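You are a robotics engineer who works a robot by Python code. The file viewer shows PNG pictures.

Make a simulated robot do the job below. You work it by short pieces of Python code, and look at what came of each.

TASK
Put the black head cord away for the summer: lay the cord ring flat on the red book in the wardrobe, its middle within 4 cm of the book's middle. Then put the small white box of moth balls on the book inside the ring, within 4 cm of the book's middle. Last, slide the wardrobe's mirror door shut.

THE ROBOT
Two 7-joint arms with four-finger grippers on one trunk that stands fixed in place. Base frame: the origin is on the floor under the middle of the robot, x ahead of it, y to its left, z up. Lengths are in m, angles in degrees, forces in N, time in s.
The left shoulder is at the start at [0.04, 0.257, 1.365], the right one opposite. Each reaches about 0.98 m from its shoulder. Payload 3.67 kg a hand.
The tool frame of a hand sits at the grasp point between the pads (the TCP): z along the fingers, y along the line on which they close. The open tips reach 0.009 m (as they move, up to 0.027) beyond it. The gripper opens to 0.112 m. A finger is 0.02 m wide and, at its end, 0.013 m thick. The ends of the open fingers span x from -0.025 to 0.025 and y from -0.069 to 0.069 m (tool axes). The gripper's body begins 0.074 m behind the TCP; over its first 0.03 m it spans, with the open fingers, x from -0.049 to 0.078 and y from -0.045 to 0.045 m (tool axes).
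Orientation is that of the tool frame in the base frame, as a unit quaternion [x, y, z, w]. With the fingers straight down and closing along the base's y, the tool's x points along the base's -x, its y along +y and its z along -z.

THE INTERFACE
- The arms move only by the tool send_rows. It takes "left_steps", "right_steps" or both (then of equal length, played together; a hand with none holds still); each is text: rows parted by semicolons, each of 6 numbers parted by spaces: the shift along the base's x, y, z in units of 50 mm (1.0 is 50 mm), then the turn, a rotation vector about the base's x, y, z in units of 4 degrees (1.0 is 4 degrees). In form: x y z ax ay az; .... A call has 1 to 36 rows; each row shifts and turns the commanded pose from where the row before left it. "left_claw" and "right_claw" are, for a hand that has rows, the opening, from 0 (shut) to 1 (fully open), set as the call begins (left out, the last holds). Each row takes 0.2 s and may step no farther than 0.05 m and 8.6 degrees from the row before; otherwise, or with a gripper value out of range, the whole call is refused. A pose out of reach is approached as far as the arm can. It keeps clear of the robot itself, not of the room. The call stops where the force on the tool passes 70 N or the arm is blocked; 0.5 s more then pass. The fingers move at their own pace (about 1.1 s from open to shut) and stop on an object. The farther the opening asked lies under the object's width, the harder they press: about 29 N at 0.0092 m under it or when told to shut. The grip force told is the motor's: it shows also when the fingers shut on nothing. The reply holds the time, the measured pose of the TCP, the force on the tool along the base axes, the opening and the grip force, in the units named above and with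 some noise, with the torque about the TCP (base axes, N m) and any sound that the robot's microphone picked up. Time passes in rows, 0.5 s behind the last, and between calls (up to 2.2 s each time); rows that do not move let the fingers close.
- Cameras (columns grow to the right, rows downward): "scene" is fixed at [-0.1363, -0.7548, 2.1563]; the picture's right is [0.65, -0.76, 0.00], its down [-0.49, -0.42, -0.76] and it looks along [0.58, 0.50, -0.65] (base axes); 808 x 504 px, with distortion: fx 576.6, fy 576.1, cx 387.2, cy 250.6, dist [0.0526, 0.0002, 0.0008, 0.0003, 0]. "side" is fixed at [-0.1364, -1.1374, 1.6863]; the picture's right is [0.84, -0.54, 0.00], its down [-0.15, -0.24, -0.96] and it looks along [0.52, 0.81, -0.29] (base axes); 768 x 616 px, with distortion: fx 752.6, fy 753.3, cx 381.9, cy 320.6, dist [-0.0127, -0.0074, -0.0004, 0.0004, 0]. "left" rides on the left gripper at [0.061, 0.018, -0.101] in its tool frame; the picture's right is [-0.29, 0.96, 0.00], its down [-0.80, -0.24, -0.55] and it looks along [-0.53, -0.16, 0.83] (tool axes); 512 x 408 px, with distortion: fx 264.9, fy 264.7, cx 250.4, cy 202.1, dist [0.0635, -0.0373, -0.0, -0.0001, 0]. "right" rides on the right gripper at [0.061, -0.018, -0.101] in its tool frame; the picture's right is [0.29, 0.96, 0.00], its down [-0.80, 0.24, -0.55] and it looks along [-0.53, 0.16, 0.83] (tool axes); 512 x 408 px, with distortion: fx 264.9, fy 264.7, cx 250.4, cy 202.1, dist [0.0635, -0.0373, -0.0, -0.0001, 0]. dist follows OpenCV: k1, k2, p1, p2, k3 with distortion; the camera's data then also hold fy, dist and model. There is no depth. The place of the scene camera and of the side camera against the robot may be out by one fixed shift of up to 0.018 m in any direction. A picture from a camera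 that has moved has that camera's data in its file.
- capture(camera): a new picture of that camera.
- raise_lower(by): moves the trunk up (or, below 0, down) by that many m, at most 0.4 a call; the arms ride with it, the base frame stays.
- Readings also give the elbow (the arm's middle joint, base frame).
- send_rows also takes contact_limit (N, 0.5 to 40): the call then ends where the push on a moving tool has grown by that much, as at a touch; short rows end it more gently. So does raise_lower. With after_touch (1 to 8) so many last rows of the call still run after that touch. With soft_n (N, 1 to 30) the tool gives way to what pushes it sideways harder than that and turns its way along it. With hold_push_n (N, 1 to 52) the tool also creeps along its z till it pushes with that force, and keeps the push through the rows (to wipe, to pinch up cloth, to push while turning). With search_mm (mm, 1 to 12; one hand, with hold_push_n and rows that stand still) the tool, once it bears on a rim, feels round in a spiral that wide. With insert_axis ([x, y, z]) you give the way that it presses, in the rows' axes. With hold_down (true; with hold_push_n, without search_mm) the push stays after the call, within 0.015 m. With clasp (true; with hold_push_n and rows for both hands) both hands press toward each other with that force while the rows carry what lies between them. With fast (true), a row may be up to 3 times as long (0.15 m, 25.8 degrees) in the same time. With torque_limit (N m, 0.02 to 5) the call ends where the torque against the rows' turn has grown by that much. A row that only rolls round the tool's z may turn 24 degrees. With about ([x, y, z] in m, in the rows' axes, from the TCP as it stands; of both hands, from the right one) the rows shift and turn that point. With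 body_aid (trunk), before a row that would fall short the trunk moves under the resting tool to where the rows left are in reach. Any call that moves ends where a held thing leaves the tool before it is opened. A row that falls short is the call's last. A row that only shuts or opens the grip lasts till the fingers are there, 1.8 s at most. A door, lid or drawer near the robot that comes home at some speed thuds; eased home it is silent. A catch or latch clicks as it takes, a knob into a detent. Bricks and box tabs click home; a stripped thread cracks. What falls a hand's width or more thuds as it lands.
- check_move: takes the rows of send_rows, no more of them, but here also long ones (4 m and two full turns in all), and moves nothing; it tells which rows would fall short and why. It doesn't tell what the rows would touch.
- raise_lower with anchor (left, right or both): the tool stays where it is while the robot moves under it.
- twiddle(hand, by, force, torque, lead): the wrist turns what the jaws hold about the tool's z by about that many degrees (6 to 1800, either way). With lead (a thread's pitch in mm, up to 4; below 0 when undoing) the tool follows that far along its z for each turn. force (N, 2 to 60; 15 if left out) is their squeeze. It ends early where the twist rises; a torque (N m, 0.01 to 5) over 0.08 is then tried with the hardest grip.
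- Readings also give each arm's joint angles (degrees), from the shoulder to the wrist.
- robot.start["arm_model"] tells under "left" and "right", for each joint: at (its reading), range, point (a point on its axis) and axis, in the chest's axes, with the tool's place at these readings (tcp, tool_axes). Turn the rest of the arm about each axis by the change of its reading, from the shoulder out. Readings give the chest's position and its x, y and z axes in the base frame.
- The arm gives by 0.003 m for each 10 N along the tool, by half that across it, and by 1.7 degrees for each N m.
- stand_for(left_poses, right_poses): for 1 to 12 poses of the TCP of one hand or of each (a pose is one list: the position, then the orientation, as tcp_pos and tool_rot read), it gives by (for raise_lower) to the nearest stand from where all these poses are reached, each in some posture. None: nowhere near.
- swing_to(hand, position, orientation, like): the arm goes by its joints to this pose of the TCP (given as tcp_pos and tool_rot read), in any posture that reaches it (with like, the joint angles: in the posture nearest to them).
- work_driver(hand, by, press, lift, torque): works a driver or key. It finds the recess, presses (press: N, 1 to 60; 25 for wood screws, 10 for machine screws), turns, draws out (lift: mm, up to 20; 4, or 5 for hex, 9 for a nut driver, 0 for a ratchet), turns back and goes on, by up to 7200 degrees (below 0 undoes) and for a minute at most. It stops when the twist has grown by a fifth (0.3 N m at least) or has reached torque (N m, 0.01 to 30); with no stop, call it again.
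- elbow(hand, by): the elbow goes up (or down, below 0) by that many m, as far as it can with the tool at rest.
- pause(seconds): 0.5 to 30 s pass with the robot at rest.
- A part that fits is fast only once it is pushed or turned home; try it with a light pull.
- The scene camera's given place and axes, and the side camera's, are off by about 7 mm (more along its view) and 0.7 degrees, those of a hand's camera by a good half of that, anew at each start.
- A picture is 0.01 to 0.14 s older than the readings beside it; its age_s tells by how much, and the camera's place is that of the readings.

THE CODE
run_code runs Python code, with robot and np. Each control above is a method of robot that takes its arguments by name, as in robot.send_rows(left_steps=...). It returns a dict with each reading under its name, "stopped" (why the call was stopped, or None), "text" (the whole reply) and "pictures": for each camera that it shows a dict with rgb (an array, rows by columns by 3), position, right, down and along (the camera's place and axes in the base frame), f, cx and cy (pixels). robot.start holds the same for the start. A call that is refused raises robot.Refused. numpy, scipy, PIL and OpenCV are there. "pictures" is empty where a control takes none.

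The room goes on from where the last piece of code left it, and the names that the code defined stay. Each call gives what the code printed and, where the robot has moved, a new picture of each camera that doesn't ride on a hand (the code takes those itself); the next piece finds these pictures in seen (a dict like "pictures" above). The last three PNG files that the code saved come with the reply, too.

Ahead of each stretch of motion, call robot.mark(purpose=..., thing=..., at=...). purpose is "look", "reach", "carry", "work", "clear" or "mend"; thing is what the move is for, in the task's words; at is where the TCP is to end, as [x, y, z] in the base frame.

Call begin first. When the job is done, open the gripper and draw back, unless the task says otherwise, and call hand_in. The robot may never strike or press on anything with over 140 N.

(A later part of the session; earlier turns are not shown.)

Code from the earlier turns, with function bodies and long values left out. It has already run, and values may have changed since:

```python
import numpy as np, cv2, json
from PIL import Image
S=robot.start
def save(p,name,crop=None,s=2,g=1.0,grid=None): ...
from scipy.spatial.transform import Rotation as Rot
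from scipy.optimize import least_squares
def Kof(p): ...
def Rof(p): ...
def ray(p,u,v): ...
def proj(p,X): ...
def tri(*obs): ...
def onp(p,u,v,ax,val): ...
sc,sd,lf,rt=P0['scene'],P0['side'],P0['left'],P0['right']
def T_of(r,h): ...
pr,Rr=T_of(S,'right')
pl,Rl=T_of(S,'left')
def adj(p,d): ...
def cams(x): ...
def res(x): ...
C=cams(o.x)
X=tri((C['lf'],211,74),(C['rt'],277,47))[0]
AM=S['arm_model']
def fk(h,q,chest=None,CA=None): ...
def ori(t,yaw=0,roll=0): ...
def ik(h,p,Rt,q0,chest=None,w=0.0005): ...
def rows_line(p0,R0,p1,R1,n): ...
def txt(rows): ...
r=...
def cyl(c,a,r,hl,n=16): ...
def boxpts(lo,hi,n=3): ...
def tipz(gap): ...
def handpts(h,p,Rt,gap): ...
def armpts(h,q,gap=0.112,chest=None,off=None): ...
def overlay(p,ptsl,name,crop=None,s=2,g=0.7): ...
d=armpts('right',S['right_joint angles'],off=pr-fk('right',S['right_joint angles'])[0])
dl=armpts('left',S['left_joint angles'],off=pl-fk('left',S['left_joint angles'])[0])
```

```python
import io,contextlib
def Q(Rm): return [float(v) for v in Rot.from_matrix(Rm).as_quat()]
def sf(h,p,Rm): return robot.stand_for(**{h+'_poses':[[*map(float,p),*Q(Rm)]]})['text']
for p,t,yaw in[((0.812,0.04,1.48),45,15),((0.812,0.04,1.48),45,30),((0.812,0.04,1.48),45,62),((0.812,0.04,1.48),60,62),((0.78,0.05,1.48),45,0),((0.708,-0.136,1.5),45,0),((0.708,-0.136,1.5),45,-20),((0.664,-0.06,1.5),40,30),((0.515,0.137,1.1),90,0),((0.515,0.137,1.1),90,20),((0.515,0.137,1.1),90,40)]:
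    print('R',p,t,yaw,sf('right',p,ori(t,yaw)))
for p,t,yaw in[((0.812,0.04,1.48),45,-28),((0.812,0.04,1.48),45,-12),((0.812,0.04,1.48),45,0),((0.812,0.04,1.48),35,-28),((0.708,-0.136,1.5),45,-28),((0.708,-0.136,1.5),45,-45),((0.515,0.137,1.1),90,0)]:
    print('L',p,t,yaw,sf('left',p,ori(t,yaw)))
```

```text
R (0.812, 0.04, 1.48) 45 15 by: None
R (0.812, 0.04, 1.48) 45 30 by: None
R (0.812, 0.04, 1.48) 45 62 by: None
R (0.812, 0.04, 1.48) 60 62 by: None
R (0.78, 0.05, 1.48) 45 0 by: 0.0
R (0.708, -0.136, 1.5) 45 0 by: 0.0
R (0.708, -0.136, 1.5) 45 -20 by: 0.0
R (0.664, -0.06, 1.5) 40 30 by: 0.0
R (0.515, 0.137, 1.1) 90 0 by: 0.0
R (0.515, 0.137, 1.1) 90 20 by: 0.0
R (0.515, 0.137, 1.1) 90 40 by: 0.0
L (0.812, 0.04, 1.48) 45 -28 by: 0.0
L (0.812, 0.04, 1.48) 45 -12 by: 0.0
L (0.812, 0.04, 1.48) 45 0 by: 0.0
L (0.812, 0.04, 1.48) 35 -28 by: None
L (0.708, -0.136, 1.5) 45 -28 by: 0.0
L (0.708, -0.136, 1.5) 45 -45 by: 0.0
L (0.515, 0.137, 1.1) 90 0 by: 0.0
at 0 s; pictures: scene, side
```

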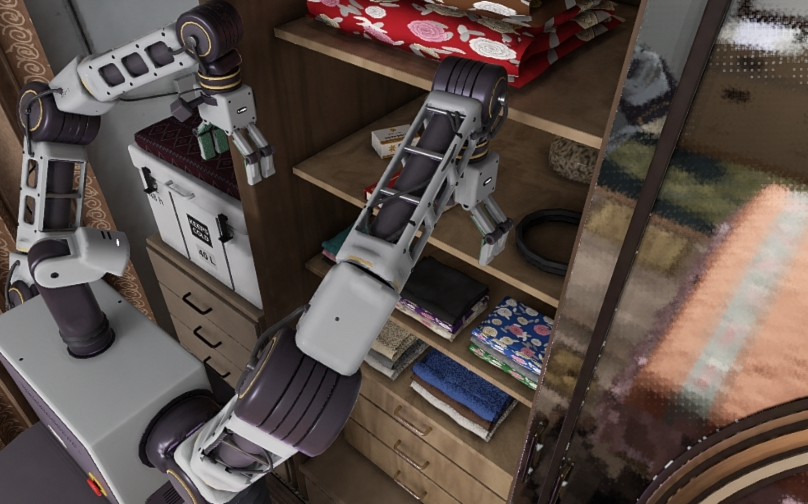

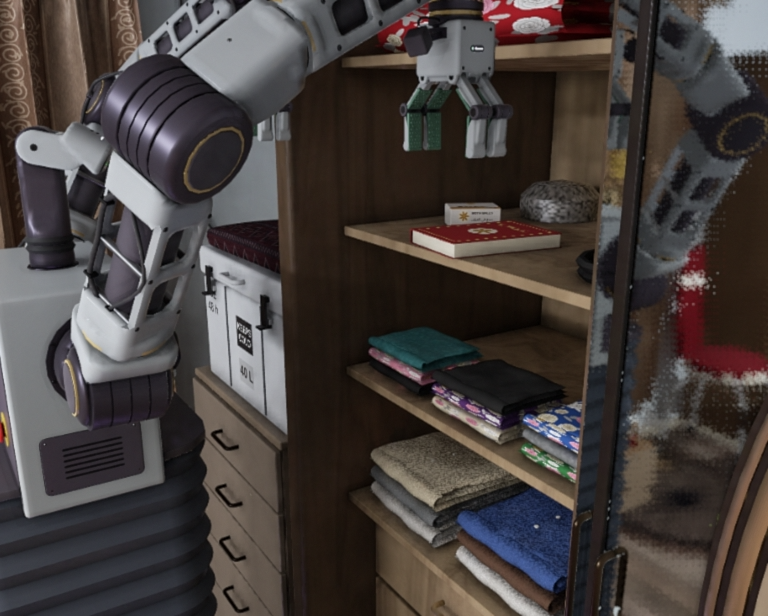

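```python
OBS={'side':([0.465,0.16,0.2],[1.1,0.18,2.3]),'shelf':([0.597,-0.57,1.424],[1.1,0.16,1.441]),'upper':([0.597,-0.57,1.74],[1.1,0.16,1.9]),
'lower':([0.597,-0.57,1.12],[1.1,0.16,1.225]),'rdoor':([0.543,-1.4,0.3],[0.565,-0.538,2.3]),'fdoor':([0.492,-1.5,0.3],[0.517,-0.618,2.3]),'part':([0.58,-0.59,0.3],[1.1,-0.565,2.3]),
'h2':([0.463,-0.648,1.0],[0.5,-0.63,1.185]),'orn':([0.47,-1.4,0.8],[0.5,-0.72,1.6]),'cool':([0.46,0.19,0],[0.9,0.8,1.42])}
def sdbox(X,lo,hi):
    lo=np.array(lo);hi=np.array(hi);d=np.maximum(lo-X,X-hi)
    return np.linalg.norm(np.maximum(d,0),axis=1)+np.minimum(d.max(1),0)
def armpts(h,q,gap=0.112,chest=None,off=None):
    p,Rt,pts,axs=fk(h,q,chest)
    if off is not None: p=p+off;pts=pts+off
    d=handpts(h,p,Rt,gap)
    d['wrist']=np.vstack([cyl(pts[5],axs[5],0.037,0.041),cyl(pts[5]+Rt[:,2]*0.055,axs[6],0.033,0.025)])
    fa=pts[5]-pts[4]
    d['fore']=np.vstack([cyl(pts[4]+fa*k,fa,0.046-0.006*max(k,0),0.014,12) for k in np.arange(-0.25,0.9,0.14)])
    d['elbow']=cyl(pts[3],axs[3],0.05,0.055)
    ua=pts[3]-pts[1]
    d['upper']=np.vstack([cyl(pts[1]+ua*k,ua,0.052,0.04,10) for k in(0.3,0.6)])
    return d
def clear(d,skip=(),obs=None):
    out=[]
    for k,X in d.items():
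        for n,(lo,hi) in (obs or OBS).items():
            if (k,n) in skip or n in skip: continue
            out.append((round(float(sdbox(X,lo,hi).min()),3),k,n))
    return sorted(out)
def ikq(h,p,Rt,q0,j,val,chest=None):
    rg=np.array(AM[h]['range']);q0=np.clip(np.array(q0,float),rg[:,0]+1e-3,rg[:,1]-1e-3)
    def f(q):
        pp,RR,_,_=fk(h,q,chest);return np.r_[(pp-p),0.3*Rot.from_matrix(RR@Rt.T).as_rotvec(),0.05*np.radians(q[j]-val)]
    o=least_squares(f,q0,bounds=(rg[:,0],rg[:,1]));return o.x,np.linalg.norm(o.fun[:6])
for q4 in(2,10,20,30,40):
    q=np.array(S['right_joint angles']);q[3]=q4;_,_,pts,_=fk('right',q);print(q4,np.linalg.norm(pts[5]-pts[1]))
bc=np.array([0.818,0.037,1.48]);bu=np.array([0.88,-0.47,0])
for s in(0,-0.025):
  for t,yaw in[(45,-28),(45,-20),(45,-12),(45,0),(55,-12),(55,0)]:
    p=bc+s*bu
    for h,q0 in(('left',[110,-10,-90,45,-60,90,-120]),('right',[110,-10,60,40,100,-70,0])):
        o=[]
        for v in(-22,-16):
            q,e=ikq(h,p,ori(t,yaw),q0,1,v);o.append((np.round(q),round(e,4),clear(armpts(h,q,0.09),skip=[('fing','shelf')])[0]))
        print(s,t,yaw,h,*o)
```

```text
2 0.7519177784490697
10 0.7537002372702534
20 0.7507861594687728
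30 0.7421815760069933
40 0.7279527917558615
0 45 -28 left (array([  95.,    7.,  -48.,   50., -123.,   81., -172.]), np.float64(0.0084), (-0.015, 'fore', 'cool')) (array([  96.,    8.,  -49.,   50., -122.,   80., -172.]), np.float64(0.007), (-0.012, 'fore', 'cool'))
0 45 -28 right (array([113., -22., -88.,  10.,  61., -83.,  57.]), np.float64(0.0258), (0.01, 'wrist', 'side')) (array([113., -21., -90.,  12.,  63., -83.,  58.]), np.float64(0.0258), (0.01, 'wrist', 'side'))
0 45 -20 left (array([ 136.,    0., -147.,   51.,  -28.,   46., -172.]), np.float64(0.0057), (-0.01, 'fore', 'side')) (array([ 136.,    1., -146.,   51.,  -29.,   46., -172.]), np.float64(0.0042), (-0.01, 'fore', 'side'))
0 45 -20 right (array([111., -22., -64.,  10.,  41., -81.,  49.]), np.float64(0.0126), (0.022, 'wrist', 'side')) (array([113., -20., -90.,  13.,  67., -80.,  51.]), np.float64(0.0127), (0.022, 'wrist', 'side'))
0 45 -12 left (array([ 136.,   -2., -147.,   49.,  -34.,   48., -161.]), np.float64(0.0029), (-0.01, 'fore', 'side')) (array([ 136.,   -2., -147.,   50.,  -34.,   48., -161.]), np.float64(0.0021), (-0.01, 'fore', 'side'))
0 45 -12 right (array([109., -22., -43.,  10.,  23., -79.,  40.]), np.float64(0.0011), (0.037, 'wrist', 'side')) (array([113., -17., -90.,  16.,  71., -77.,  45.]), np.float64(0.0018), (0.037, 'wrist', 'side'))
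0 45 0 left (array([ 135.,   -5., -147.,   47.,  -43.,   53., -145.]), np.float64(0.0025), (-0.01, 'fore', 'side')) (array([ 136.,   -5., -147.,   47.,  -43.,   53., -145.]), np.float64(0.0016), (-0.009, 'fore', 'side'))
0 45 0 right (array([ 95., -22.,  -8.,  33.,  -8., -86.,  23.]), np.float64(0.0), (0.049, 'cam', 'shelf')) (array([ 97., -16., -27.,  33.,  12., -85.,  28.]), np.float64(0.0), (0.049, 'cam', 'shelf'))
0 55 -12 left (array([ 141.,    2., -147.,   63.,  -47.,   33., -149.]), np.float64(0.0031), (-0.009, 'fore', 'side')) (array([ 141.,    2., -147.,   63.,  -47.,   33., -149.]), np.float64(0.0023), (-0.01, 'fore', 'side'))
0 55 -12 right (array([ 89., -22., -18.,  41., -15., -85.,  37.]), np.float64(0.0), (0.028, 'cam', 'shelf')) (array([ 92., -16., -34.,  41.,   1., -86.,  43.]), np.float64(0.0), (0.028, 'cam', 'shelf'))
0 55 0 left (array([ 140.,   -3., -147.,   60.,  -58.,   40., -130.]), np.float64(0.0025), (-0.008, 'fore', 'side')) (array([ 140.,   -2., -147.,   60.,  -58.,   40., -130.]), np.float64(0.0018), (-0.009, 'fore', 'side'))
0 55 0 right (array([ 83., -22., -11.,  50., -14., -83.,  22.]), np.float64(0.0), (0.028, 'cam', 'shelf')) (array([ 85., -16., -23.,  50.,  -2., -84.,  28.]), np.float64(0.0), (0.028, 'cam', 'shelf'))
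-0.025 45 -28 left (array([  89.,    7.,  -38.,   59., -132.,   87., -172.]), np.float64(0.0079), (-0.033, 'fore', 'cool')) (array([  89.,    8.,  -39.,   59., -131.,   87., -172.]), np.float64(0.0065), (-0.032, 'fore', 'cool'))
-0.025 45 -28 right (array([114., -23., -90.,  12.,  64., -85.,  59.]), np.float64(0.016), (-0.007, 'wrist', 'side')) (array([114., -22., -90.,  13.,  64., -86.,  60.]), np.float64(0.0162), (-0.007, 'wrist', 'side'))
-0.025 45 -20 left (array([ 141.,    3., -147.,   58.,  -29.,   44., -172.]), np.float64(0.0034), (-0.009, 'fore', 'side')) (array([ 141.,    4., -147.,   59.,  -29.,   44., -172.]), np.float64(0.0026), (-0.01, 'fore', 'side'))
-0.025 45 -20 right (array([114., -22., -90.,  11.,  67., -82.,  52.]), np.float64(0.0025), (0.004, 'wrist', 'side')) (array([114., -19., -90.,  17.,  67., -83.,  54.]), np.float64(0.0037), (0.005, 'wrist', 'side'))
-0.025 45 -12 left (array([ 141.,    1., -147.,   59.,  -36.,   45., -159.]), np.float64(0.0032), (-0.009, 'fore', 'side')) (array([ 141.,    2., -147.,   59.,  -36.,   45., -159.]), np.float64(0.0024), (-0.01, 'fore', 'side'))
-0.025 45 -12 right (array([ 98., -22., -22.,  30.,  -2., -90.,  39.]), np.float64(0.0), (0.025, 'wrist', 'side')) (array([102., -16., -46.,  30.,  23., -89.,  45.]), np.float64(0.0), (0.024, 'wrist', 'side'))
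-0.025 45 0 left (array([ 141.,   -2., -147.,   56.,  -45.,   50., -142.]), np.float64(0.0027), (-0.01, 'fore', 'side')) (array([ 141.,   -2., -147.,   57.,  -45.,   50., -142.]), np.float64(0.0019), (-0.009, 'fore', 'side'))
-0.025 45 0 right (array([ 90., -22., -12.,  42.,  -6., -91.,  24.]), np.float64(0.0), (0.047, 'fing', 'side')) (array([ 93., -16., -27.,  42.,  10., -91.,  30.]), np.float64(0.0), (0.047, 'fing', 'side'))
-0.025 55 -12 left (array([ 145.,    5., -147.,   70.,  -50.,   31., -145.]), np.float64(0.0035), (-0.009, 'fore', 'side')) (array([ 145.,    5., -147.,   70.,  -50.,   31., -145.]), np.float64(0.0027), (-0.01, 'fore', 'side'))
-0.025 55 -12 right (array([ 86., -22., -21.,  47., -15., -89.,  37.]), np.float64(0.0), (0.019, 'wrist', 'side')) (array([ 89., -16., -34.,  47.,  -0., -90.,  43.]), np.float64(0.0), (0.019, 'wrist', 'side'))
-0.025 55 0 left (array([ 144.,    0., -147.,   68.,  -61.,   39., -126.]), np.float64(0.0029), (-0.009, 'fore', 'side')) (array([ 145.,    0., -147.,   68.,  -61.,   39., -126.]), np.float64(0.0021), (-0.008, 'fore', 'side'))
-0.025 55 0 right (array([ 80., -22., -14.,  56., -13., -87.,  24.]), np.float64(0.0), (0.028, 'cam', 'shelf')) (array([ 83., -16., -25.,  56.,  -2., -88.,  29.]), np.float64(0.0), (0.028, 'cam', 'shelf'))
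at 0 s; pictures: none, as the robot has not moved
```

```python
for s in(0,-0.025):
  for t,yaw in[(45,-28),(45,-20),(45,-12),(55,-12)]:
    p=bc+s*bu
    q,e=ikq('left',p,ori(t,yaw),[100,-20,60,45,-40,-90,0],1,-21);print(s,t,yaw,np.round(q),round(e,4),clear(armpts('left',q,0.09),skip=[('fing','shelf')])[:2])
sh=np.array([0.04,-0.2556,1.3648+0.029])
for s in(0,-0.015,-0.03):
  for t,yaw in[(45,-20),(45,-12),(50,-20),(50,-12),(55,-20),(55,-12),(60,-15),(50,0),(60,0)]:
    p=bc+s*bu;w=p-ori(t,yaw)[:,2]*0.2215
    print(s,t,yaw,round(np.linalg.norm(w-sh),3),w,sf('right',p,ori(t,yaw)))
for x in(0.86,0.88,0.89,0.90,0.91):
    p=np.array([x,-0.2556,1.48]);w=p-ori(45)[:,2]*0.2215;print(x,round(np.linalg.norm(w-sh),3),sf('right',p,ori(45)))
```

```text
0 45 -28 [ 87. -21.  16.  49.  -7. -92. -18.] 0.0 [(-0.007, 'fore', 'side'), (-0.002, 'wrist', 'side')]
0 45 -20 [ 86. -21.  11.  51.  -9. -91.  -9.] 0.0 [(-0.001, 'fore', 'side'), (0.02, 'wrist', 'side')]
0 45 -12 [ 86. -21.   7.  51. -12. -91.  -1.] 0.0 [(0.004, 'fore', 'side'), (0.029, 'elbow', 'side')]
0 55 -12 [ 77. -21.   3.  64. -11. -85.  -1.] 0.0 [(0.006, 'fore', 'side'), (0.028, 'cam', 'shelf')]
-0.025 45 -28 [ 83. -21.  13.  58.  -5. -97. -18.] 0.0 [(-0.01, 'fore', 'side'), (-0.009, 'wrist', 'side')]
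-0.025 45 -20 [ 82. -21.   9.  60.  -8. -96. -10.] 0.0 [(-0.003, 'fore', 'side'), (0.009, 'wrist', 'side')]
-0.025 45 -12 [ 81. -21.   6.  60. -12. -96.  -2.] 0.0 [(0.003, 'fore', 'side'), (0.03, 'elbow', 'side')]
-0.025 55 -12 [ 73. -21.   2.  71. -11. -89.  -2.] 0.0 [(0.004, 'fore', 'side'), (0.026, 'wrist', 'side')]
0 45 -20 0.759 [0.6708 0.0906 1.6366] by: None
0 45 -12 0.745 [0.6648 0.0696 1.6366] by: None
0 50 -20 0.747 [0.6586 0.095  1.6224] by: None
0 50 -12 0.731 [0.652  0.0723 1.6224] by: None
0 55 -20 0.735 [0.6475 0.0991 1.607 ] by: None
0 55 -12 0.718 [0.6405 0.0747 1.607 ] by: None
0 60 -15 0.712 [0.6327 0.0866 1.5908] by: None
0 50 0 0.713 [0.6483 0.037  1.6224] by: None
0 60 0 0.684 [0.6262 0.037  1.5908] by: 0.0
-0.015 45 -20 0.752 [0.6576 0.0976 1.6366] by: None
-0.015 45 -12 0.737 [0.6516 0.0766 1.6366] by: None
-0.015 50 -20 0.739 [0.6454 0.1021 1.6224] by: None
-0.015 50 -12 0.723 [0.6388 0.0793 1.6224] by: None
-0.015 55 -20 0.728 [0.6343 0.1061 1.607 ] by: None
-0.015 55 -12 0.71 [0.6273 0.0818 1.607 ] by: None
-0.015 60 -15 0.705 [0.6195 0.0937 1.5908] by: 0.0
-0.015 50 0 0.704 [0.6351 0.044  1.6224] by: 0.0
-0.015 60 0 0.676 [0.613  0.044  1.5908] by: 0.0
-0.03 45 -20 0.744 [0.6444 0.1047 1.6366] by: None
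-0.03 45 -12 0.729 [0.6384 0.0837 1.6366] by: None
-0.03 50 -20 0.732 [0.6322 0.1091 1.6224] by: None
-0.03 50 -12 0.716 [0.6256 0.0864 1.6224] by: None
-0.03 55 -20 0.721 [0.6211 0.1132 1.607 ] by: None
-0.03 55 -12 0.703 [0.6141 0.0888 1.607 ] by: 0.0
-0.03 60 -15 0.697 [0.6063 0.1007 1.5908] by: 0.0
-0.03 50 0 0.696 [0.6219 0.0511 1.6224] by: 0.0
-0.03 60 0 0.668 [0.5998 0.0511 1.5908] by: 0.0
0.86 0.706 by: None
0.88 0.725 by: None
0.89 0.735 by: None
0.9 0.744 by: None
0.91 0.754 by: None
at 0 s; pictures: scene, side
```

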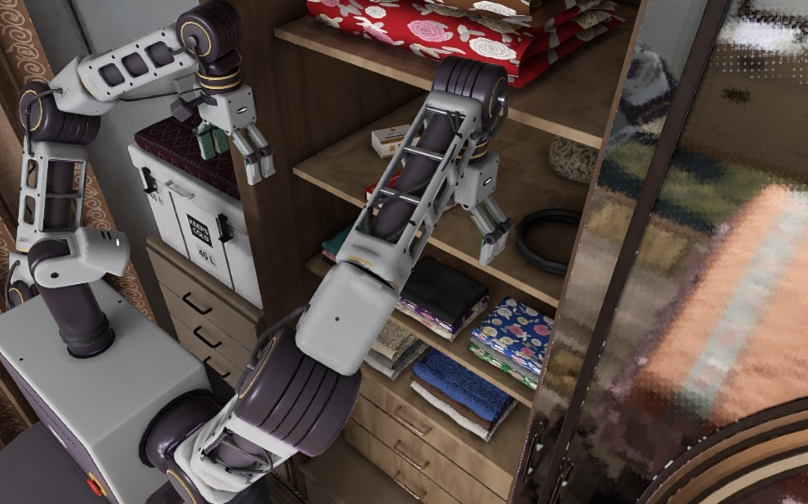

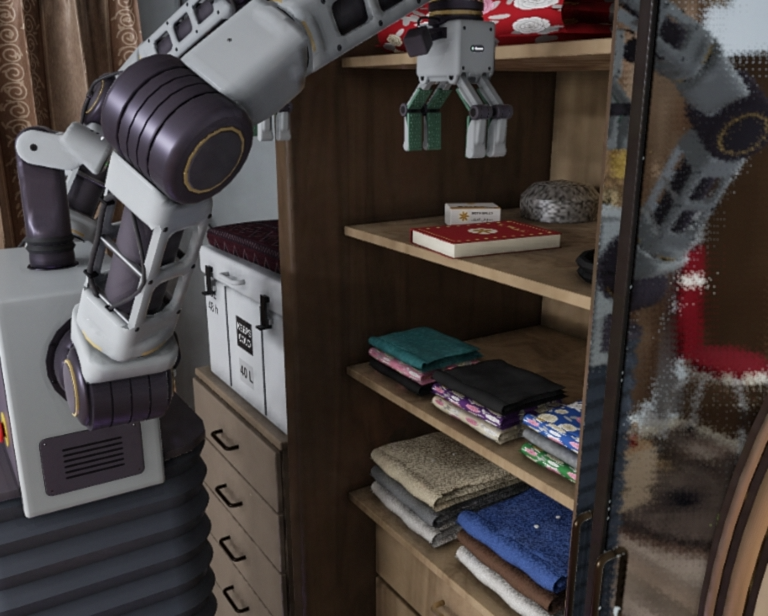

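```python
def cm(h,way,start=None):
    p,Rm=start or T_of(S,h);rows=[]
    for pp,RR,n in way:
        rows+=rows_line(p,Rm,pp,RR,n);p=np.array(pp,float);Rm=RR
    return robot.check_move(**{h+'_steps':txt(rows)})['text']
for x in(0.86,0.88,0.89,0.90):
    p=np.array([x,0.2575,1.48]);w=p-ori(45)[:,2]*0.2215;print(x,round(np.linalg.norm(w-[0.04,0.2575,1.365]),3),cm('left',[(p,ori(45),5)]))
for s,t,yaw in[(0,45,-12),(0,50,-12),(-0.015,45,-12),(-0.015,50,-12),(-0.015,50,-20),(-0.015,55,-15)]:
    p=bc+s*bu;w=p-ori(t,yaw)[:,2]*0.2215
    print(s,t,yaw,round(np.linalg.norm(w-sh),3),cm('right',[(p,ori(t,yaw),1)]))
```

```text
0.86 0.717 every row is in reach
0.88 0.735 every row is in reach
0.89 0.745 every row is in reach
0.9 0.754 every row is in reach
0 45 -12 0.745 right hand would fall short: row 1 (row 1: joint 2 at its end (1 is at the shoulder); short by 0.327 m and 24.0 degrees; another posture of the arm reaches the last pose; with body_aid the robot looks for a place from which the rows are in reach)
0 50 -12 0.731 right hand would fall short: row 1 (row 1: joint 2 at its end (1 is at the shoulder); short by 0.317 m and 27.0 degrees; another posture of the arm reaches the last pose; with body_aid the robot looks for a place from which the rows are in reach)
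-0.015 45 -12 0.737 right hand would fall short: row 1 (row 1: joint 2 at its end (1 is at the shoulder); short by 0.323 m and 24.0 degrees; another posture of the arm reaches the last pose; with body_aid the robot looks for a place from which the rows are in reach)
-0.015 50 -12 0.723 right hand would fall short: row 1 (row 1: joint 2 at its end (1 is at the shoulder); short by 0.312 m and 27.0 degrees; another posture of the arm reaches the last pose; with body_aid the robot looks for a place from which the rows are in reach)
-0.015 50 -20 0.739 right hand would fall short: row 1 (row 1: joint 2 at its end (1 is at the shoulder); short by 0.324 m and 29.0 degrees; another posture of the arm reaches the last pose; with body_aid the robot looks for a place from which the rows are in reach)
-0.015 55 -15 0.716 right hand would fall short: row 1 (row 1: joint 2 at its end (1 is at the shoulder); short by 0.306 m and 29.0 degrees; another posture of the arm reaches the last pose; with body_aid the robot looks for a place from which the rows are in reach)
at 0 s; pictures: scene, side
```

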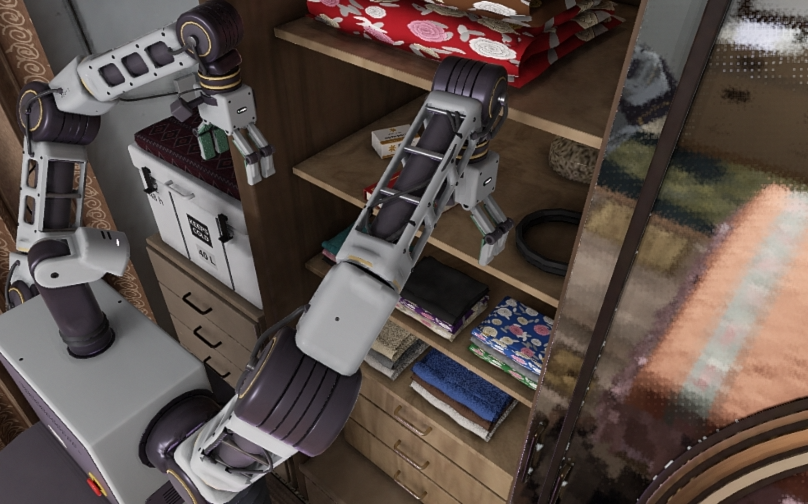

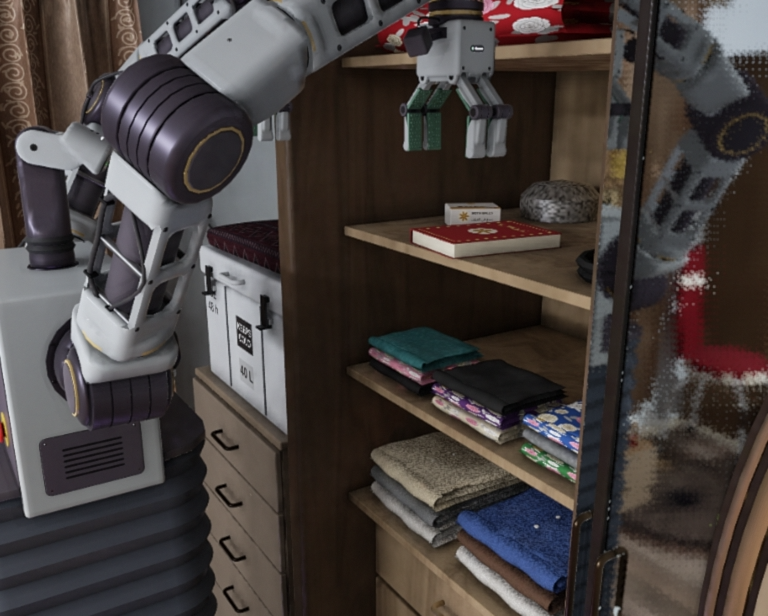

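```python
q0=np.array(S['right_joint angles'])
def swingeval(h,qa,qb,gap=0.112,chest=None,n=21,skip=()):
    P=[];cl=[];El=[]
    for k in np.linspace(0,1,n):
        q=qa+(qb-qa)*k;p,_,pts,_=fk(h,q,chest);P.append(p);El.append(pts[3]);cl.append(clear(armpts(h,q,gap,chest),skip)[0])
    P=np.array(P);d=P[-1]-P[0];d/=np.linalg.norm(d);e=P-P[0];dev=np.linalg.norm(e-np.outer(e@d,d),axis=1).max()
    return P,np.array(El),min(cl),dev,min(P[0,2],P[-1,2])-P[:,2].min(),np.linalg.norm(np.diff(P,axis=0),axis=1).sum()
for p,t,yaw in[((0.56,-0.42,1.56),40,20),((0.50,-0.43,1.58),40,20),((0.62,-0.40,1.55),40,20)]:
  for v in(50,40,30,20,10):
   for seed in([90,40,-90,70,60,-80,0],[60,30,-40,70,30,-100,0],[130,30,-120,70,90,-60,0]):
    q,e=ikq('right',np.array(p),ori(t,yaw),seed,1,v)
    if e>1e-3: continue
    P,El,c,dev,sink,ln=swingeval('right',q0,q)
    print(p,v,np.round(q),c,'dev %.3f sink %.3f len %.2f'%(dev,sink,ln),El[-1])
```

```text
(0.56, -0.42, 1.56) 50 [  83.   53.  -20.   91.   76. -115.    5.] (-0.011, 'fing', 'rdoor') dev 0.268 sink 0.088 len 0.64 [ 0.2608 -0.5308  1.3699]
(0.56, -0.42, 1.56) 50 [  83.   53.  -20.   91.   76. -115.    5.] (-0.011, 'fing', 'rdoor') dev 0.268 sink 0.088 len 0.64 [ 0.2608 -0.5308  1.3699]
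(0.62, -0.4, 1.55) 50 [  88.   50.  -29.   84.   73. -109.    3.] (-0.012, 'fing', 'fdoor') dev 0.301 sink 0.103 len 0.75 [ 0.2787 -0.5148  1.3832]
(0.62, -0.4, 1.55) 50 [  88.   50.  -29.   84.   73. -109.    3.] (-0.012, 'fing', 'fdoor') dev 0.301 sink 0.103 len 0.75 [ 0.2787 -0.5148  1.3832]
(0.62, -0.4, 1.55) 50 [ 167.   52. -147.   84.  130.  -67.   -5.] (-0.012, 'wrist', 'fdoor') dev 0.335 sink 0.164 len 0.92 [ 0.117  -0.5218  1.5832]
(0.62, -0.4, 1.55) 40 [  83.   43.  -18.   84.   63. -115.    0.] (-0.012, 'fing', 'fdoor') dev 0.304 sink 0.108 len 0.76 [ 0.3067 -0.4866  1.3633]
(0.62, -0.4, 1.55) 40 [  83.   43.  -18.   84.   63. -115.    0.] (-0.012, 'fing', 'fdoor') dev 0.304 sink 0.108 len 0.76 [ 0.3067 -0.4866  1.3633]
at 0 s; pictures: none, as the robot has not moved
```

```python
out=[]
for p in[(0.48,-0.41,1.53),(0.52,-0.41,1.53),(0.50,-0.45,1.53),(0.46,-0.45,1.55),(0.52,-0.38,1.54)]:
 for t,yaw in[(50,20),(45,30),(55,30)]:
  for v in(80,72,65):
   for seed in([60,75,-20,100,90,-100,0],[130,75,-90,100,120,-80,0]):
    q,e=ikq('right',np.array(p),ori(t,yaw),seed,1,v)
    if e>1e-3 or abs(q[1]-v)>1: continue
    P,El,c,dev,sink,ln=swingeval('right',q0,q,n=11)
    print(p,t,yaw,v,np.round(q),c,'dev %.3f sink %.3f len %.2f'%(dev,sink,ln))
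```

```text
5 30 80 [ 38.  80.  14. 112. 104. -86.   1.] (0.038, 'fing', 'rdoor') dev 0.099 sink 0.012 len 0.26
(0.48, -0.41, 1.53) 55 30 72 [ 45.  72.  11. 112.  98. -93.   2.] (0.04, 'fing', 'rdoor') dev 0.122 sink 0.019 len 0.31
(0.48, -0.41, 1.53) 55 30 65 [ 49.  65.  12. 112.  93. -99.   3.] (0.042, 'fing', 'rdoor') dev 0.138 sink 0.026 len 0.34
(0.52, -0.41, 1.53) 50 20 80 [ 80.  80. -32. 109.  96. -87.  10.] (0.007, 'fing', 'rdoor') dev 0.206 sink 0.036 len 0.49
(0.52, -0.41, 1.53) 50 20 80 [ 80.  80. -32. 109.  96. -87.  10.] (0.007, 'fing', 'rdoor') dev 0.206 sink 0.036 len 0.49
(0.52, -0.41, 1.53) 50 20 72 [ 66.  72. -13. 109.  90. -95.  11.] (0.011, 'fing', 'rdoor') dev 0.190 sink 0.036 len 0.45
(0.52, -0.41, 1.53) 50 20 72 [ 66.  72. -13. 109.  90. -95.  11.] (0.011, 'fing', 'rdoor') dev 0.190 sink 0.036 len 0.45
(0.52, -0.41, 1.53) 50 20 65 [  63.   65.   -6.  109.   84. -101.   10.] (0.013, 'fing', 'rdoor') dev 0.192 sink 0.043 len 0.46
(0.52, -0.41, 1.53) 50 20 65 [  63.   65.   -6.  109.   84. -101.   10.] (0.013, 'fing', 'rdoor') dev 0.192 sink 0.043 len 0.46
(0.52, -0.41, 1.53) 45 30 80 [106.  80. -61. 102. 106. -89.  -1.] (0.006, 'fing', 'rdoor') dev 0.252 sink 0.051 len 0.59
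(0.52, -0.41, 1.53) 45 30 80 [106.  80. -61. 102. 106. -89.  -1.] (0.006, 'fing', 'rdoor') dev 0.252 sink 0.051 len 0.59
(0.52, -0.41, 1.53) 45 30 72 [ 77.  72. -24. 102.  98. -98.   1.] (0.009, 'fing', 'rdoor') dev 0.210 sink 0.038 len 0.50
(0.52, -0.41, 1.53) 45 30 72 [ 77.  72. -24. 102.  98. -98.   1.] (0.009, 'fing', 'rdoor') dev 0.210 sink 0.038 len 0.50
(0.52, -0.41, 1.53) 45 30 65 [  70.   65.  -13.  102.   92. -104.    1.] (0.01, 'fing', 'rdoor') dev 0.207 sink 0.041 len 0.49
(0.52, -0.41, 1.53) 45 30 65 [  70.   65.  -13.  102.   92. -104.    1.] (0.01, 'fing', 'rdoor') dev 0.207 sink 0.041 len 0.49
(0.52, -0.41, 1.53) 55 30 80 [ 60.  80. -12. 107. 103. -82.  -1.] (0.014, 'fing', 'rdoor') dev 0.162 sink 0.022 len 0.39
(0.52, -0.41, 1.53) 55 30 80 [ 60.  80. -12. 107. 103. -82.  -1.] (0.014, 'fing', 'rdoor') dev 0.162 sink 0.022 len 0.39
(0.52, -0.41, 1.53) 55 30 72 [ 56.  72.  -3. 107.  96. -89.   0.] (0.014, 'fing', 'rdoor') dev 0.163 sink 0.028 len 0.39
(0.52, -0.41, 1.53) 55 30 72 [ 56.  72.  -3. 107.  96. -89.   0.] (0.014, 'fing', 'rdoor') dev 0.163 sink 0.028 len 0.39
(0.52, -0.41, 1.53) 55 30 65 [ 56.  65.   2. 107.  91. -96.   1.] (0.013, 'fing', 'rdoor') dev 0.170 sink 0.033 len 0.41
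(0.52, -0.41, 1.53) 55 30 65 [ 56.  65.   2. 107.  91. -96.   1.] (0.013, 'fing', 'rdoor') dev 0.170 sink 0.033 len 0.41
(0.5, -0.45, 1.53) 50 20 80 [ 57.  80.  -6. 107.  96. -91.   6.] (0.02, 'fing', 'rdoor') dev 0.141 sink 0.019 len 0.36
(0.5, -0.45, 1.53) 50 20 80 [ 57.  80.  -6. 107.  96. -91.   6.] (0.02, 'fing', 'rdoor') dev 0.141 sink 0.019 len 0.36
(0.5, -0.45, 1.53) 50 20 72 [ 56.  72.   1. 107.  90. -99.   6.] (0.02, 'fing', 'rdoor') dev 0.147 sink 0.025 len 0.37
(0.5, -0.45, 1.53) 50 20 72 [ 56.  72.   1. 107.  90. -99.   6.] (0.02, 'fing', 'rdoor') dev 0.147 sink 0.025 len 0.37
(0.5, -0.45, 1.53) 50 20 65 [  57.   65.    4.  107.   84. -105.    6.] (0.019, 'fing', 'rdoor') dev 0.155 sink 0.031 len 0.40
(0.5, -0.45, 1.53) 50 20 65 [  57.   65.    4.  107.   84. -105.    6.] (0.019, 'fing', 'rdoor') dev 0.155 sink 0.031 len 0.40
(0.5, -0.45, 1.53) 45 30 80 [ 78.  80. -27. 100. 104. -95.  -4.] (0.016, 'fing', 'fdoor') dev 0.186 sink 0.026 len 0.45
(0.5, -0.45, 1.53) 45 30 80 [ 78.  80. -27. 100. 104. -95.  -4.] (0.016, 'fing', 'fdoor') dev 0.186 sink 0.026 len 0.45
(0.5, -0.45, 1.53) 45 30 72 [  67.   72.  -10.  100.   97. -103.   -3.] (0.014, 'fing', 'fdoor') dev 0.173 sink 0.027 len 0.43
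(0.5, -0.45, 1.53) 45 30 72 [  67.   72.  -10.  100.   97. -103.   -3.] (0.014, 'fing', 'fdoor') dev 0.173 sink 0.027 len 0.43
(0.5, -0.45, 1.53) 45 30 65 [  64.   65.   -3.  100.   91. -109.   -2.] (0.013, 'fing', 'fdoor') dev 0.176 sink 0.031 len 0.44
(0.5, -0.45, 1.53) 45 30 65 [  64.   65.   -3.  100.   91. -109.   -2.] (0.013, 'fing', 'fdoor') dev 0.176 sink 0.031 len 0.44
(0.5, -0.45, 1.53) 55 30 80 [ 41.  80.   9. 105. 104. -86.  -5.] (0.009, 'fing', 'rdoor') dev 0.102 sink 0.009 len 0.28
(0.5, -0.45, 1.53) 55 30 72 [ 47.  72.   9. 105.  97. -93.  -4.] (0.009, 'fing', 'rdoor') dev 0.122 sink 0.016 len 0.32
(0.5, -0.45, 1.53) 55 30 65 [  50.   65.   11.  105.   92. -100.   -3.] (0.009, 'fing', 'rdoor') dev 0.136 sink 0.023 len 0.35
(0.46, -0.45, 1.55) 50 20 80 [ 53.  80.   5. 109.  98. -97.   8.] (0.049, 'fing', 'rdoor') dev 0.106 sink 0.017 len 0.29
(0.46, -0.45, 1.55) 50 20 72 [  56.   72.    7.  109.   92. -104.    8.] (0.049, 'fing', 'fdoor') dev 0.119 sink 0.024 len 0.33
(0.46, -0.45, 1.55) 50 20 72 [  56.   72.    7.  109.   92. -104.    8.] (0.049, 'fing', 'fdoor') dev 0.119 sink 0.024 len 0.33
(0.46, -0.45, 1.55) 50 20 65 [  58.   65.    8.  109.   87. -110.    8.] (0.046, 'fing', 'fdoor') dev 0.130 sink 0.031 len 0.36
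(0.46, -0.45, 1.55) 50 20 65 [  58.   65.    8.  109.   87. -110.    8.] (0.046, 'fing', 'fdoor') dev 0.130 sink 0.031 len 0.36
(0.46, -0.45, 1.55) 45 30 80 [  71.   80.  -15.  103.  105. -101.   -2.] (0.043, 'fing', 'fdoor') dev 0.147 sink 0.023 len 0.38
(0.46, -0.45, 1.55) 45 30 80 [  71.   80.  -15.  103.  105. -101.   -2.] (0.043, 'fing', 'fdoor') dev 0.147 sink 0.023 len 0.38
(0.46, -0.45, 1.55) 45 30 72 [  66.   72.   -4.  103.   99. -108.   -0.] (0.043, 'fing', 'fdoor') dev 0.144 sink 0.026 len 0.38
(0.46, -0.45, 1.55) 45 30 72 [  66.   72.   -4.  103.   99. -108.   -0.] (0.043, 'fing', 'fdoor') dev 0.144 sink 0.026 len 0.38
(0.46, -0.45, 1.55) 45 30 65 [  65.   65.    1.  103.   93. -114.    1.] (0.042, 'fing', 'fdoor') dev 0.149 sink 0.032 len 0.39
(0.46, -0.45, 1.55) 45 30 65 [  65.   65.    1.  103.   93. -114.    1.] (0.042, 'fing', 'fdoor') dev 0.149 sink 0.032 len 0.39
(0.46, -0.45, 1.55) 55 30 72 [ 46.  72.  16. 107.  99. -99.  -1.] (0.044, 'fing', 'rdoor') dev 0.095 sink 0.016 len 0.27
(0.46, -0.45, 1.55) 55 30 65 [  51.   65.   15.  107.   94. -105.   -0.] (0.044, 'fing', 'rdoor') dev 0.112 sink 0.023 len 0.31
(0.52, -0.38, 1.54) 50 20 80 [104.  80. -57. 110.  98. -84.  14.] (0.025, 'fing', 'rdoor') dev 0.247 sink 0.059 len 0.59
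(0.52, -0.38, 1.54) 50 20 80 [104.  80. -57. 110.  98. -84.  14.] (0.025, 'fing', 'rdoor') dev 0.247 sink 0.059 len 0.59
(0.52, -0.38, 1.54) 50 20 72 [ 77.  72. -24. 110.  90. -93.  15.] (0.019, 'fing', 'fdoor') dev 0.212 sink 0.050 len 0.50
(0.52, -0.38, 1.54) 50 20 72 [ 77.  72. -24. 110.  90. -93.  15.] (0.019, 'fing', 'fdoor') dev 0.212 sink 0.050 len 0.50
(0.52, -0.38, 1.54) 50 20 65 [  70.   65.  -14.  110.   85. -100.   15.] (0.02, 'fing', 'fdoor') dev 0.210 sink 0.055 len 0.50
(0.52, -0.38, 1.54) 50 20 65 [  70.   65.  -14.  110.   85. -100.   15.] (0.02, 'fing', 'fdoor') dev 0.210 sink 0.055 len 0.50
(0.52, -0.38, 1.54) 45 30 72 [ 87.  72. -35. 103.  99. -96.   5.] (0.017, 'fing', 'fdoor') dev 0.227 sink 0.051 len 0.54
(0.52, -0.38, 1.54) 45 30 72 [ 87.  72. -35. 103.  99. -96.   5.] (0.017, 'fing', 'fdoor') dev 0.227 sink 0.051 len 0.54
(0.52, -0.38, 1.54) 45 30 65 [  77.   65.  -20.  103.   93. -103.    5.] (0.017, 'fing', 'fdoor') dev 0.220 sink 0.053 len 0.52
(0.52, -0.38, 1.54) 45 30 65 [  77.   65.  -20.  103.   93. -103.    5.] (0.017, 'fing', 'fdoor') dev 0.220 sink 0.053 len 0.52
(0.52, -0.38, 1.54) 55 30 80 [ 76.  80. -29. 109. 103. -81.   3.] (0.02, 'fing', 'rdoor') dev 0.195 sink 0.035 len 0.46
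(0.52, -0.38, 1.54) 55 30 80 [ 76.  80. -29. 109. 103. -81.   3.] (0.02, 'fing', 'rdoor') dev 0.195 sink 0.035 len 0.46
(0.52, -0.38, 1.54) 55 30 72 [ 64.  72. -12. 109.  96. -88.   4.] (0.016, 'fing', 'rdoor') dev 0.183 sink 0.038 len 0.44
(0.52, -0.38, 1.54) 55 30 72 [ 64.  72. -12. 109.  96. -88.   4.] (0.016, 'fing', 'rdoor') dev 0.183 sink 0.038 len 0.44
(0.52, -0.38, 1.54) 55 30 65 [ 62.  65.  -5. 109.  91. -95.   5.] (0.014, 'fing', 'rdoor') dev 0.187 sink 0.045 len 0.45
(0.52, -0.38, 1.54) 55 30 65 [ 62.  65.  -5. 109.  91. -95.   5.] (0.014, 'fing', 'rdoor') dev 0.187 sink 0.045 len 0.45
at 0 s; pictures: none, as the robot has not moved
```

```python
for p,t,yaw,v in[((0.45,-0.41,1.54),50,20,68),((0.44,-0.41,1.54),50,20,70),((0.45,-0.42,1.535),50,20,70)]:
    q,e=ikq('right',np.array(p)-[0.005,-0.003,0.001],ori(t,yaw),[55,70,5,110,90,-100,8],1,v)
    P,El,c,dev,sink,ln=swingeval('right',q0,q)
    print(p,t,yaw,v,np.round(q),e,c,'dev %.3f sink %.3f len %.2f'%(dev,sink,ln))
print(np.c_[P,El][::2])
for p,Rm in[((0.30,0.20,1.62),Rl),((0.32,0.22,1.60),Rl),((0.33,0.22,1.58),ori(10,10)),((0.33,0.22,1.58),ori(0,25))]:
    print(p,cm('left',[(p,Rm,8)]))
    q,e=ik('left',np.array(p),Rm,np.array(S['left_joint angles']));print(np.round(q),e,clear(armpts('left',q))[0],fk('left',q)[2][3])
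```

```text
(0.45, -0.41, 1.54) 50 20 68 [  55.   68.    8.  116.   91. -106.   15.] 1.0670345537536928e-10 (0.069, 'fing', 'fdoor') dev 0.135 sink 0.029 len 0.34
(0.44, -0.41, 1.54) 50 20 70 [  53.   70.   11.  117.   93. -106.   16.] 9.697352266643805e-12 (0.077, 'fing', 'fdoor') dev 0.123 sink 0.024 len 0.31
(0.45, -0.42, 1.535) 50 20 70 [  51.   70.   12.  116.   92. -105.   14.] 2.279727420530673e-12 (0.069, 'fing', 'fdoor') dev 0.120 sink 0.022 len 0.31
[[ 0.4243 -0.3972  1.6341  0.0754 -0.4419  1.6624]
 [ 0.406  -0.441   1.6215  0.0505 -0.4801  1.6368]
 [ 0.3923 -0.4755  1.6031  0.0314 -0.5143  1.6046]
 [ 0.3844 -0.5004  1.5816  0.0191 -0.5438  1.5673]
 [ 0.3828 -0.5154  1.5594  0.0147 -0.5682  1.5266]
 [ 0.3873 -0.5205  1.5392  0.0185 -0.5869  1.4845]
 [ 0.3967 -0.5161  1.5233  0.0307 -0.5996  1.4429]
 [ 0.4095 -0.5026  1.5138  0.0507 -0.6062  1.4036]
 [ 0.4235 -0.4809  1.512   0.0779 -0.6064  1.3686]
 [ 0.4362 -0.4519  1.5187  0.1109 -0.6004  1.3394]
 [ 0.445  -0.417   1.534   0.1482 -0.5881  1.3172]]
(0.3, 0.2, 1.62) left hand would fall short: row 8 (row 8: joint 1, 6 at its end (1 is at the shoulder); short by 0.025 m and 0.0 degrees; another posture of the arm reaches the last pose; with body_aid the robot looks for a place from which the rows are in reach)
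[ 170.   44. -114.   99.  -29.  115. -123.] 0.012717638218090898 (0.111, 'wrist', 'side') [0.1004 0.481  1.6312]
(0.32, 0.22, 1.6) left hand would fall short: row 8 (row 8: joint 1, 6 at its end (1 is at the shoulder); short by 0.01 m and 0.0 degrees; another posture of the arm reaches the last pose; with body_aid the robot looks for a place from which the rows are in reach)
[ 170.   46. -117.  100.  -32.  115. -126.] 0.004824015700653661 (0.096, 'wrist', 'side') [0.1006 0.4907 1.6226]
(0.33, 0.22, 1.58) every row is in reach
[ 159.   52. -100.  106.  -44.  115. -109.] 8.919001171208035e-07 (0.097, 'fing', 'side') [0.1336 0.5151 1.5872]
(0.33, 0.22, 1.58) every row is in reach
[ 165.   48. -113.  102.  -35.  115.  -99.] 1.0031562176209735e-06 (0.078, 'fing', 'side') [0.1182 0.5004 1.6086]
at 0 s; pictures: scene, side
```

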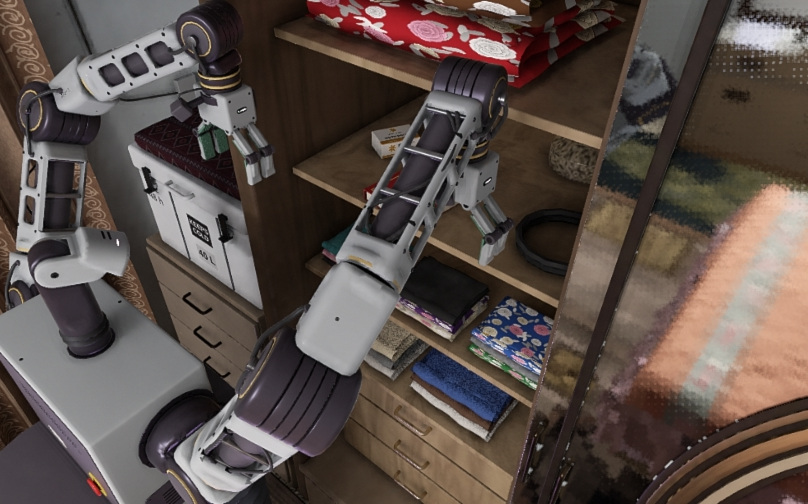

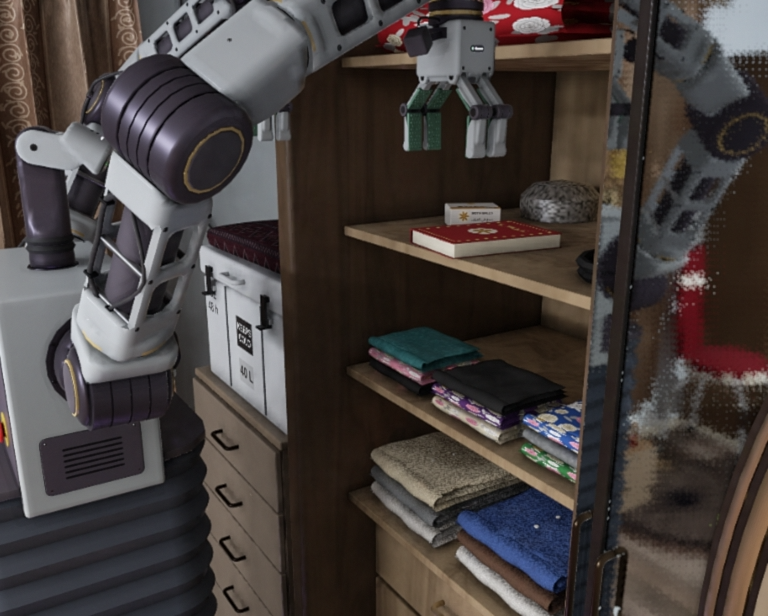

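```python
def brief(r):
    print('stopped:',r['stopped'],'t',r['clock'])
    for h in('right','left'):
        if h+'_tcp_pos' in r:
            Rm=Rot.from_quat(r[h+'_tool_rot']).as_matrix();z=Rm[:,2];y=Rm[:,1]
            print(h,r[h+'_tcp_pos'],'tilt %.1f yaw %.1f yz %.3f'%(np.degrees(np.arccos(-z[2])),np.degrees(np.arctan2(-y[0],y[1])),y[2]),'F',r[h+'_wrist_force'],'T',r[h+'_ft_torque'],'gap',r[h+'_finger_gap'],r[h+'_grasp_force'],'q',r[h+'_joint angles'])
    print('chest',r.get('chest position'))
    for l in r['text'].split('\n'):
        if not any(l.startswith(k) for k in('left_','right_','clock','chest','trunk travel')): print('  >',l)
p=[0.44,-0.415,1.54]
robot.mark(purpose='reach',thing='black head cord',at=p)
r=robot.swing_to(hand='right',position=p,orientation=Q(ori(50,20)),like=[52,70,12,117,93,-106,15])
brief(r);cur=r
c1=robot.capture(camera='right')['pictures']['right'];save(c1,'a.png',None,2.4,0.6,20)
```

```text
stopped: None t 3.7
right [0.4427, -0.4168, 1.5413] tilt 49.8 yaw 19.7 yz 0.002 F [0.1, -0.5, 1.0] T [0.0, -0.01, 0.03] gap 0.1124 0.1 q [46.8, 125.2, -12.7, 116.9, 134.5, -60.5, -4.1]
left [0.353, 0.0045, 1.6362] tilt 0.2 yaw -0.1 yz 0.002 F [-1.3, 0.4, 0.1] T [0.0, 0.01, 0.01] gap 0.1119 0.1 q [150.2, 17.7, -93.2, 76.7, -34.3, 114.8, -109.6]
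chest [0.0039, -0.0031, 1.3685]
at 4 s; pictures: scene, side, a.png
```

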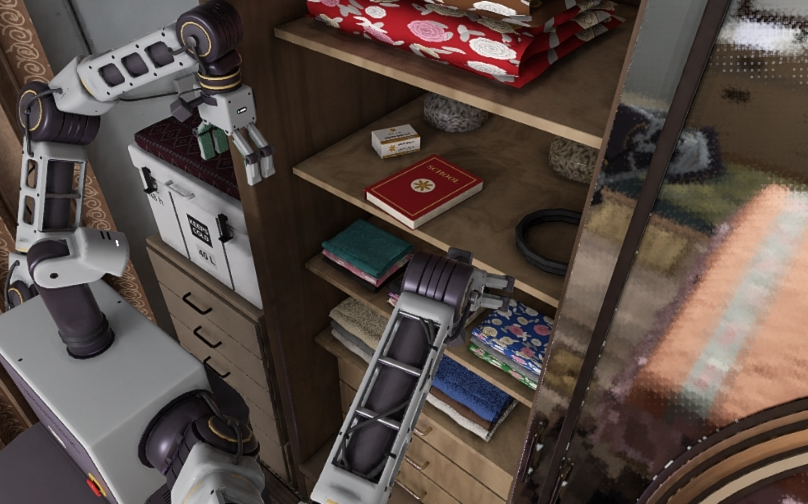

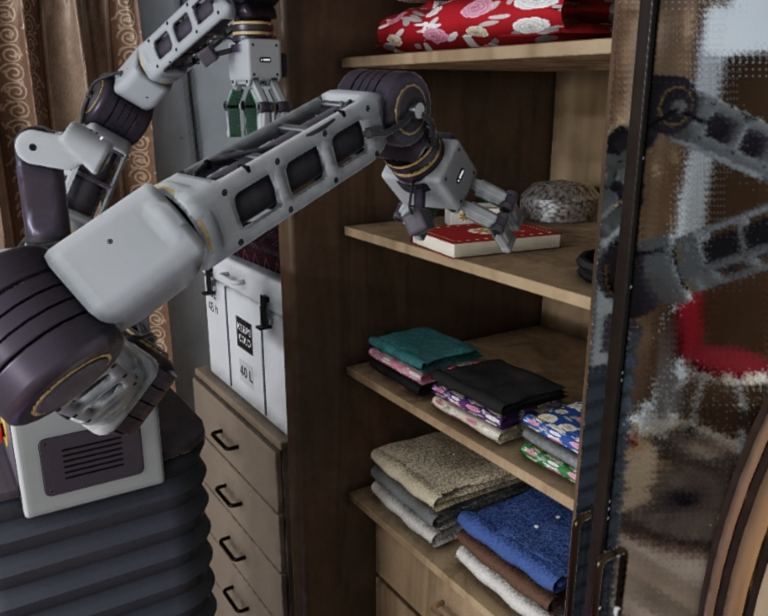

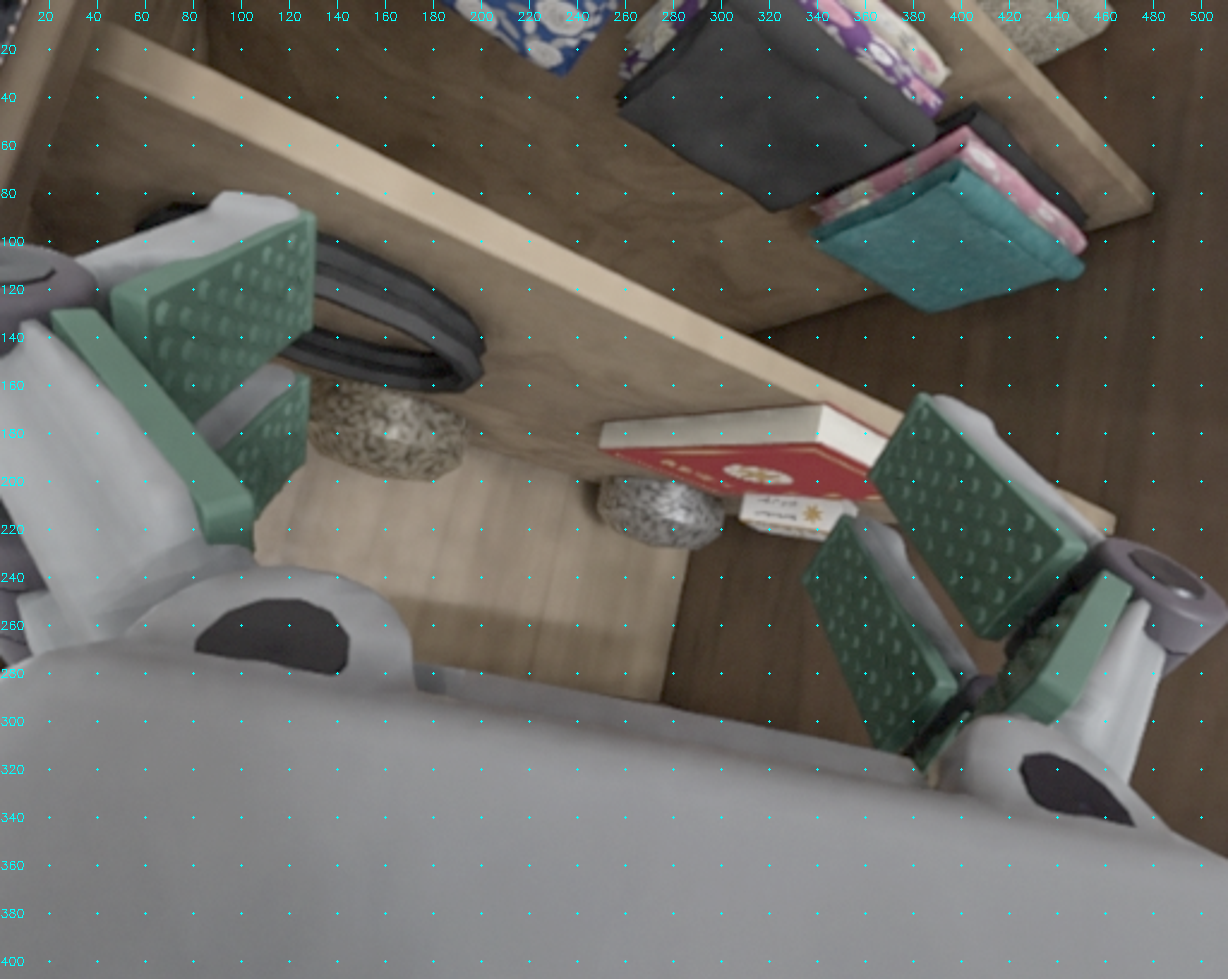

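```python
S1=dict(seen)
def jac(h,q,chest=None):
    p,Rt,pts,axs=fk(h,q,chest);return p,Rt,np.vstack([np.cross(axs,p-pts).T,axs.T])
def simik(h,q,way,start,chest=None,verbose=True,gap=0.05,skip=(('fing','shelf'),)):
    q=np.array(q,float);rg=np.array(AM[h]['range']);p,Rm=start;off=p-fk(h,q,chest)[0];worst=(9,)
    for pp,RR,n in way:
        pp=np.array(pp,float);rv=Rot.from_matrix(RR@Rm.T).as_rotvec();w=(9,)
        for k in np.linspace(0,1,n*4+1)[1:]:
            pt=p+(pp-p)*k-off;Rt=Rot.from_rotvec(rv*k).as_matrix()@Rm
            for it in range(4):
                a,b,J=jac(h,q,chest);e=np.r_[pt-a,0.3*Rot.from_matrix(Rt@b.T).as_rotvec()];J[3:]*=0.3
                dq=J.T@np.linalg.solve(J@J.T+1e-4*np.eye(6),e);q=np.clip(q+np.degrees(dq),rg[:,0],rg[:,1])
            if round(k*n*4)%4==0: w=min(w,clear(armpts(h,q,gap,chest,off),skip)[0])
        p,Rm=pp,RR
        if verbose: print('  ',pp,np.round(q),'err %.3f'%np.linalg.norm(e),'elbow',fk(h,q,chest)[2][3],w)
    return q
tail=[((0.70,-0.375,1.48),ori(40,22),3),((0.70,-0.375,1.525),ori(40,22),1),((0.664,-0.06,1.525),ori(40,30),7),((0.80,0.045,1.48),ori(50,-15),5)]
for pre in[[((0.62,-0.40,1.53),ori(42,22),5)],[((0.52,-0.41,1.50),ori(55,20),3),((0.64,-0.40,1.51),ori(45,22),4)]]:
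    print(cm('right',pre+tail,T_of(cur,'right')))
    simik('right',cur['right_joint angles'],pre+tail,T_of(cur,'right'))
```

```text
every row is in reach
   [ 0.62 -0.4   1.53] [ -4. 133.  18.  89. 141. -58. -12.] err 0.000 elbow [ 0.0898 -0.5077  1.6067] (0.051, 'wrist', 'rdoor')
   [ 0.7   -0.375  1.48 ] [-21. 139.  24.  80. 144. -53. -14.] err 0.000 elbow [ 0.1671 -0.4757  1.6095] (0.051, 'wrist', 'rdoor')
   [ 0.7   -0.375  1.525] [-22. 141.  26.  74. 146. -58. -15.] err 0.000 elbow [ 0.171  -0.464   1.6176] (0.017, 'wrist', 'upper')
   [ 0.664 -0.06   1.525] [-37. 147.  63.  83. 122. -60.  19.] err 0.051 elbow [ 0.2405 -0.4228  1.6021] (0.014, 'wrist', 'upper')
   [0.8   0.045 1.48 ] [-66. 147.  88.  72.  63. -89.  77.] err 0.395 elbow [ 0.3248 -0.4199  1.4929] (0.009, 'wrist', 'upper')
every row is in reach
   [ 0.52 -0.41  1.5 ] [ 35. 120. -11. 116. 127. -47.  -3.] err 0.000 elbow [-0.0323 -0.562   1.5242] (0.084, 'fing', 'rdoor')
   [ 0.64 -0.4   1.51] [ -7. 130.  19.  91. 138. -53. -11.] err 0.000 elbow [ 0.1003 -0.5182  1.5926] (0.045, 'wrist', 'rdoor')
   [ 0.7   -0.375  1.48 ] [-22. 138.  25.  80. 142. -53. -13.] err 0.000 elbow [ 0.1681 -0.4799  1.6051] (0.047, 'wrist', 'rdoor')
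   [ 0.7   -0.375  1.525] [-22. 140.  27.  74. 144. -59. -14.] err 0.000 elbow [ 0.1721 -0.468   1.6137] (0.017, 'wrist', 'upper')
   [ 0.664 -0.06   1.525] [-37. 147.  63.  83. 122. -60.  19.] err 0.051 elbow [ 0.2405 -0.4228  1.6021] (0.014, 'wrist', 'upper')
   [0.8   0.045 1.48 ] [-66. 147.  88.  72.  63. -89.  77.] err 0.395 elbow [ 0.3248 -0.4199  1.4929] (0.009, 'wrist', 'upper')
at 4 s; pictures: scene, side
```

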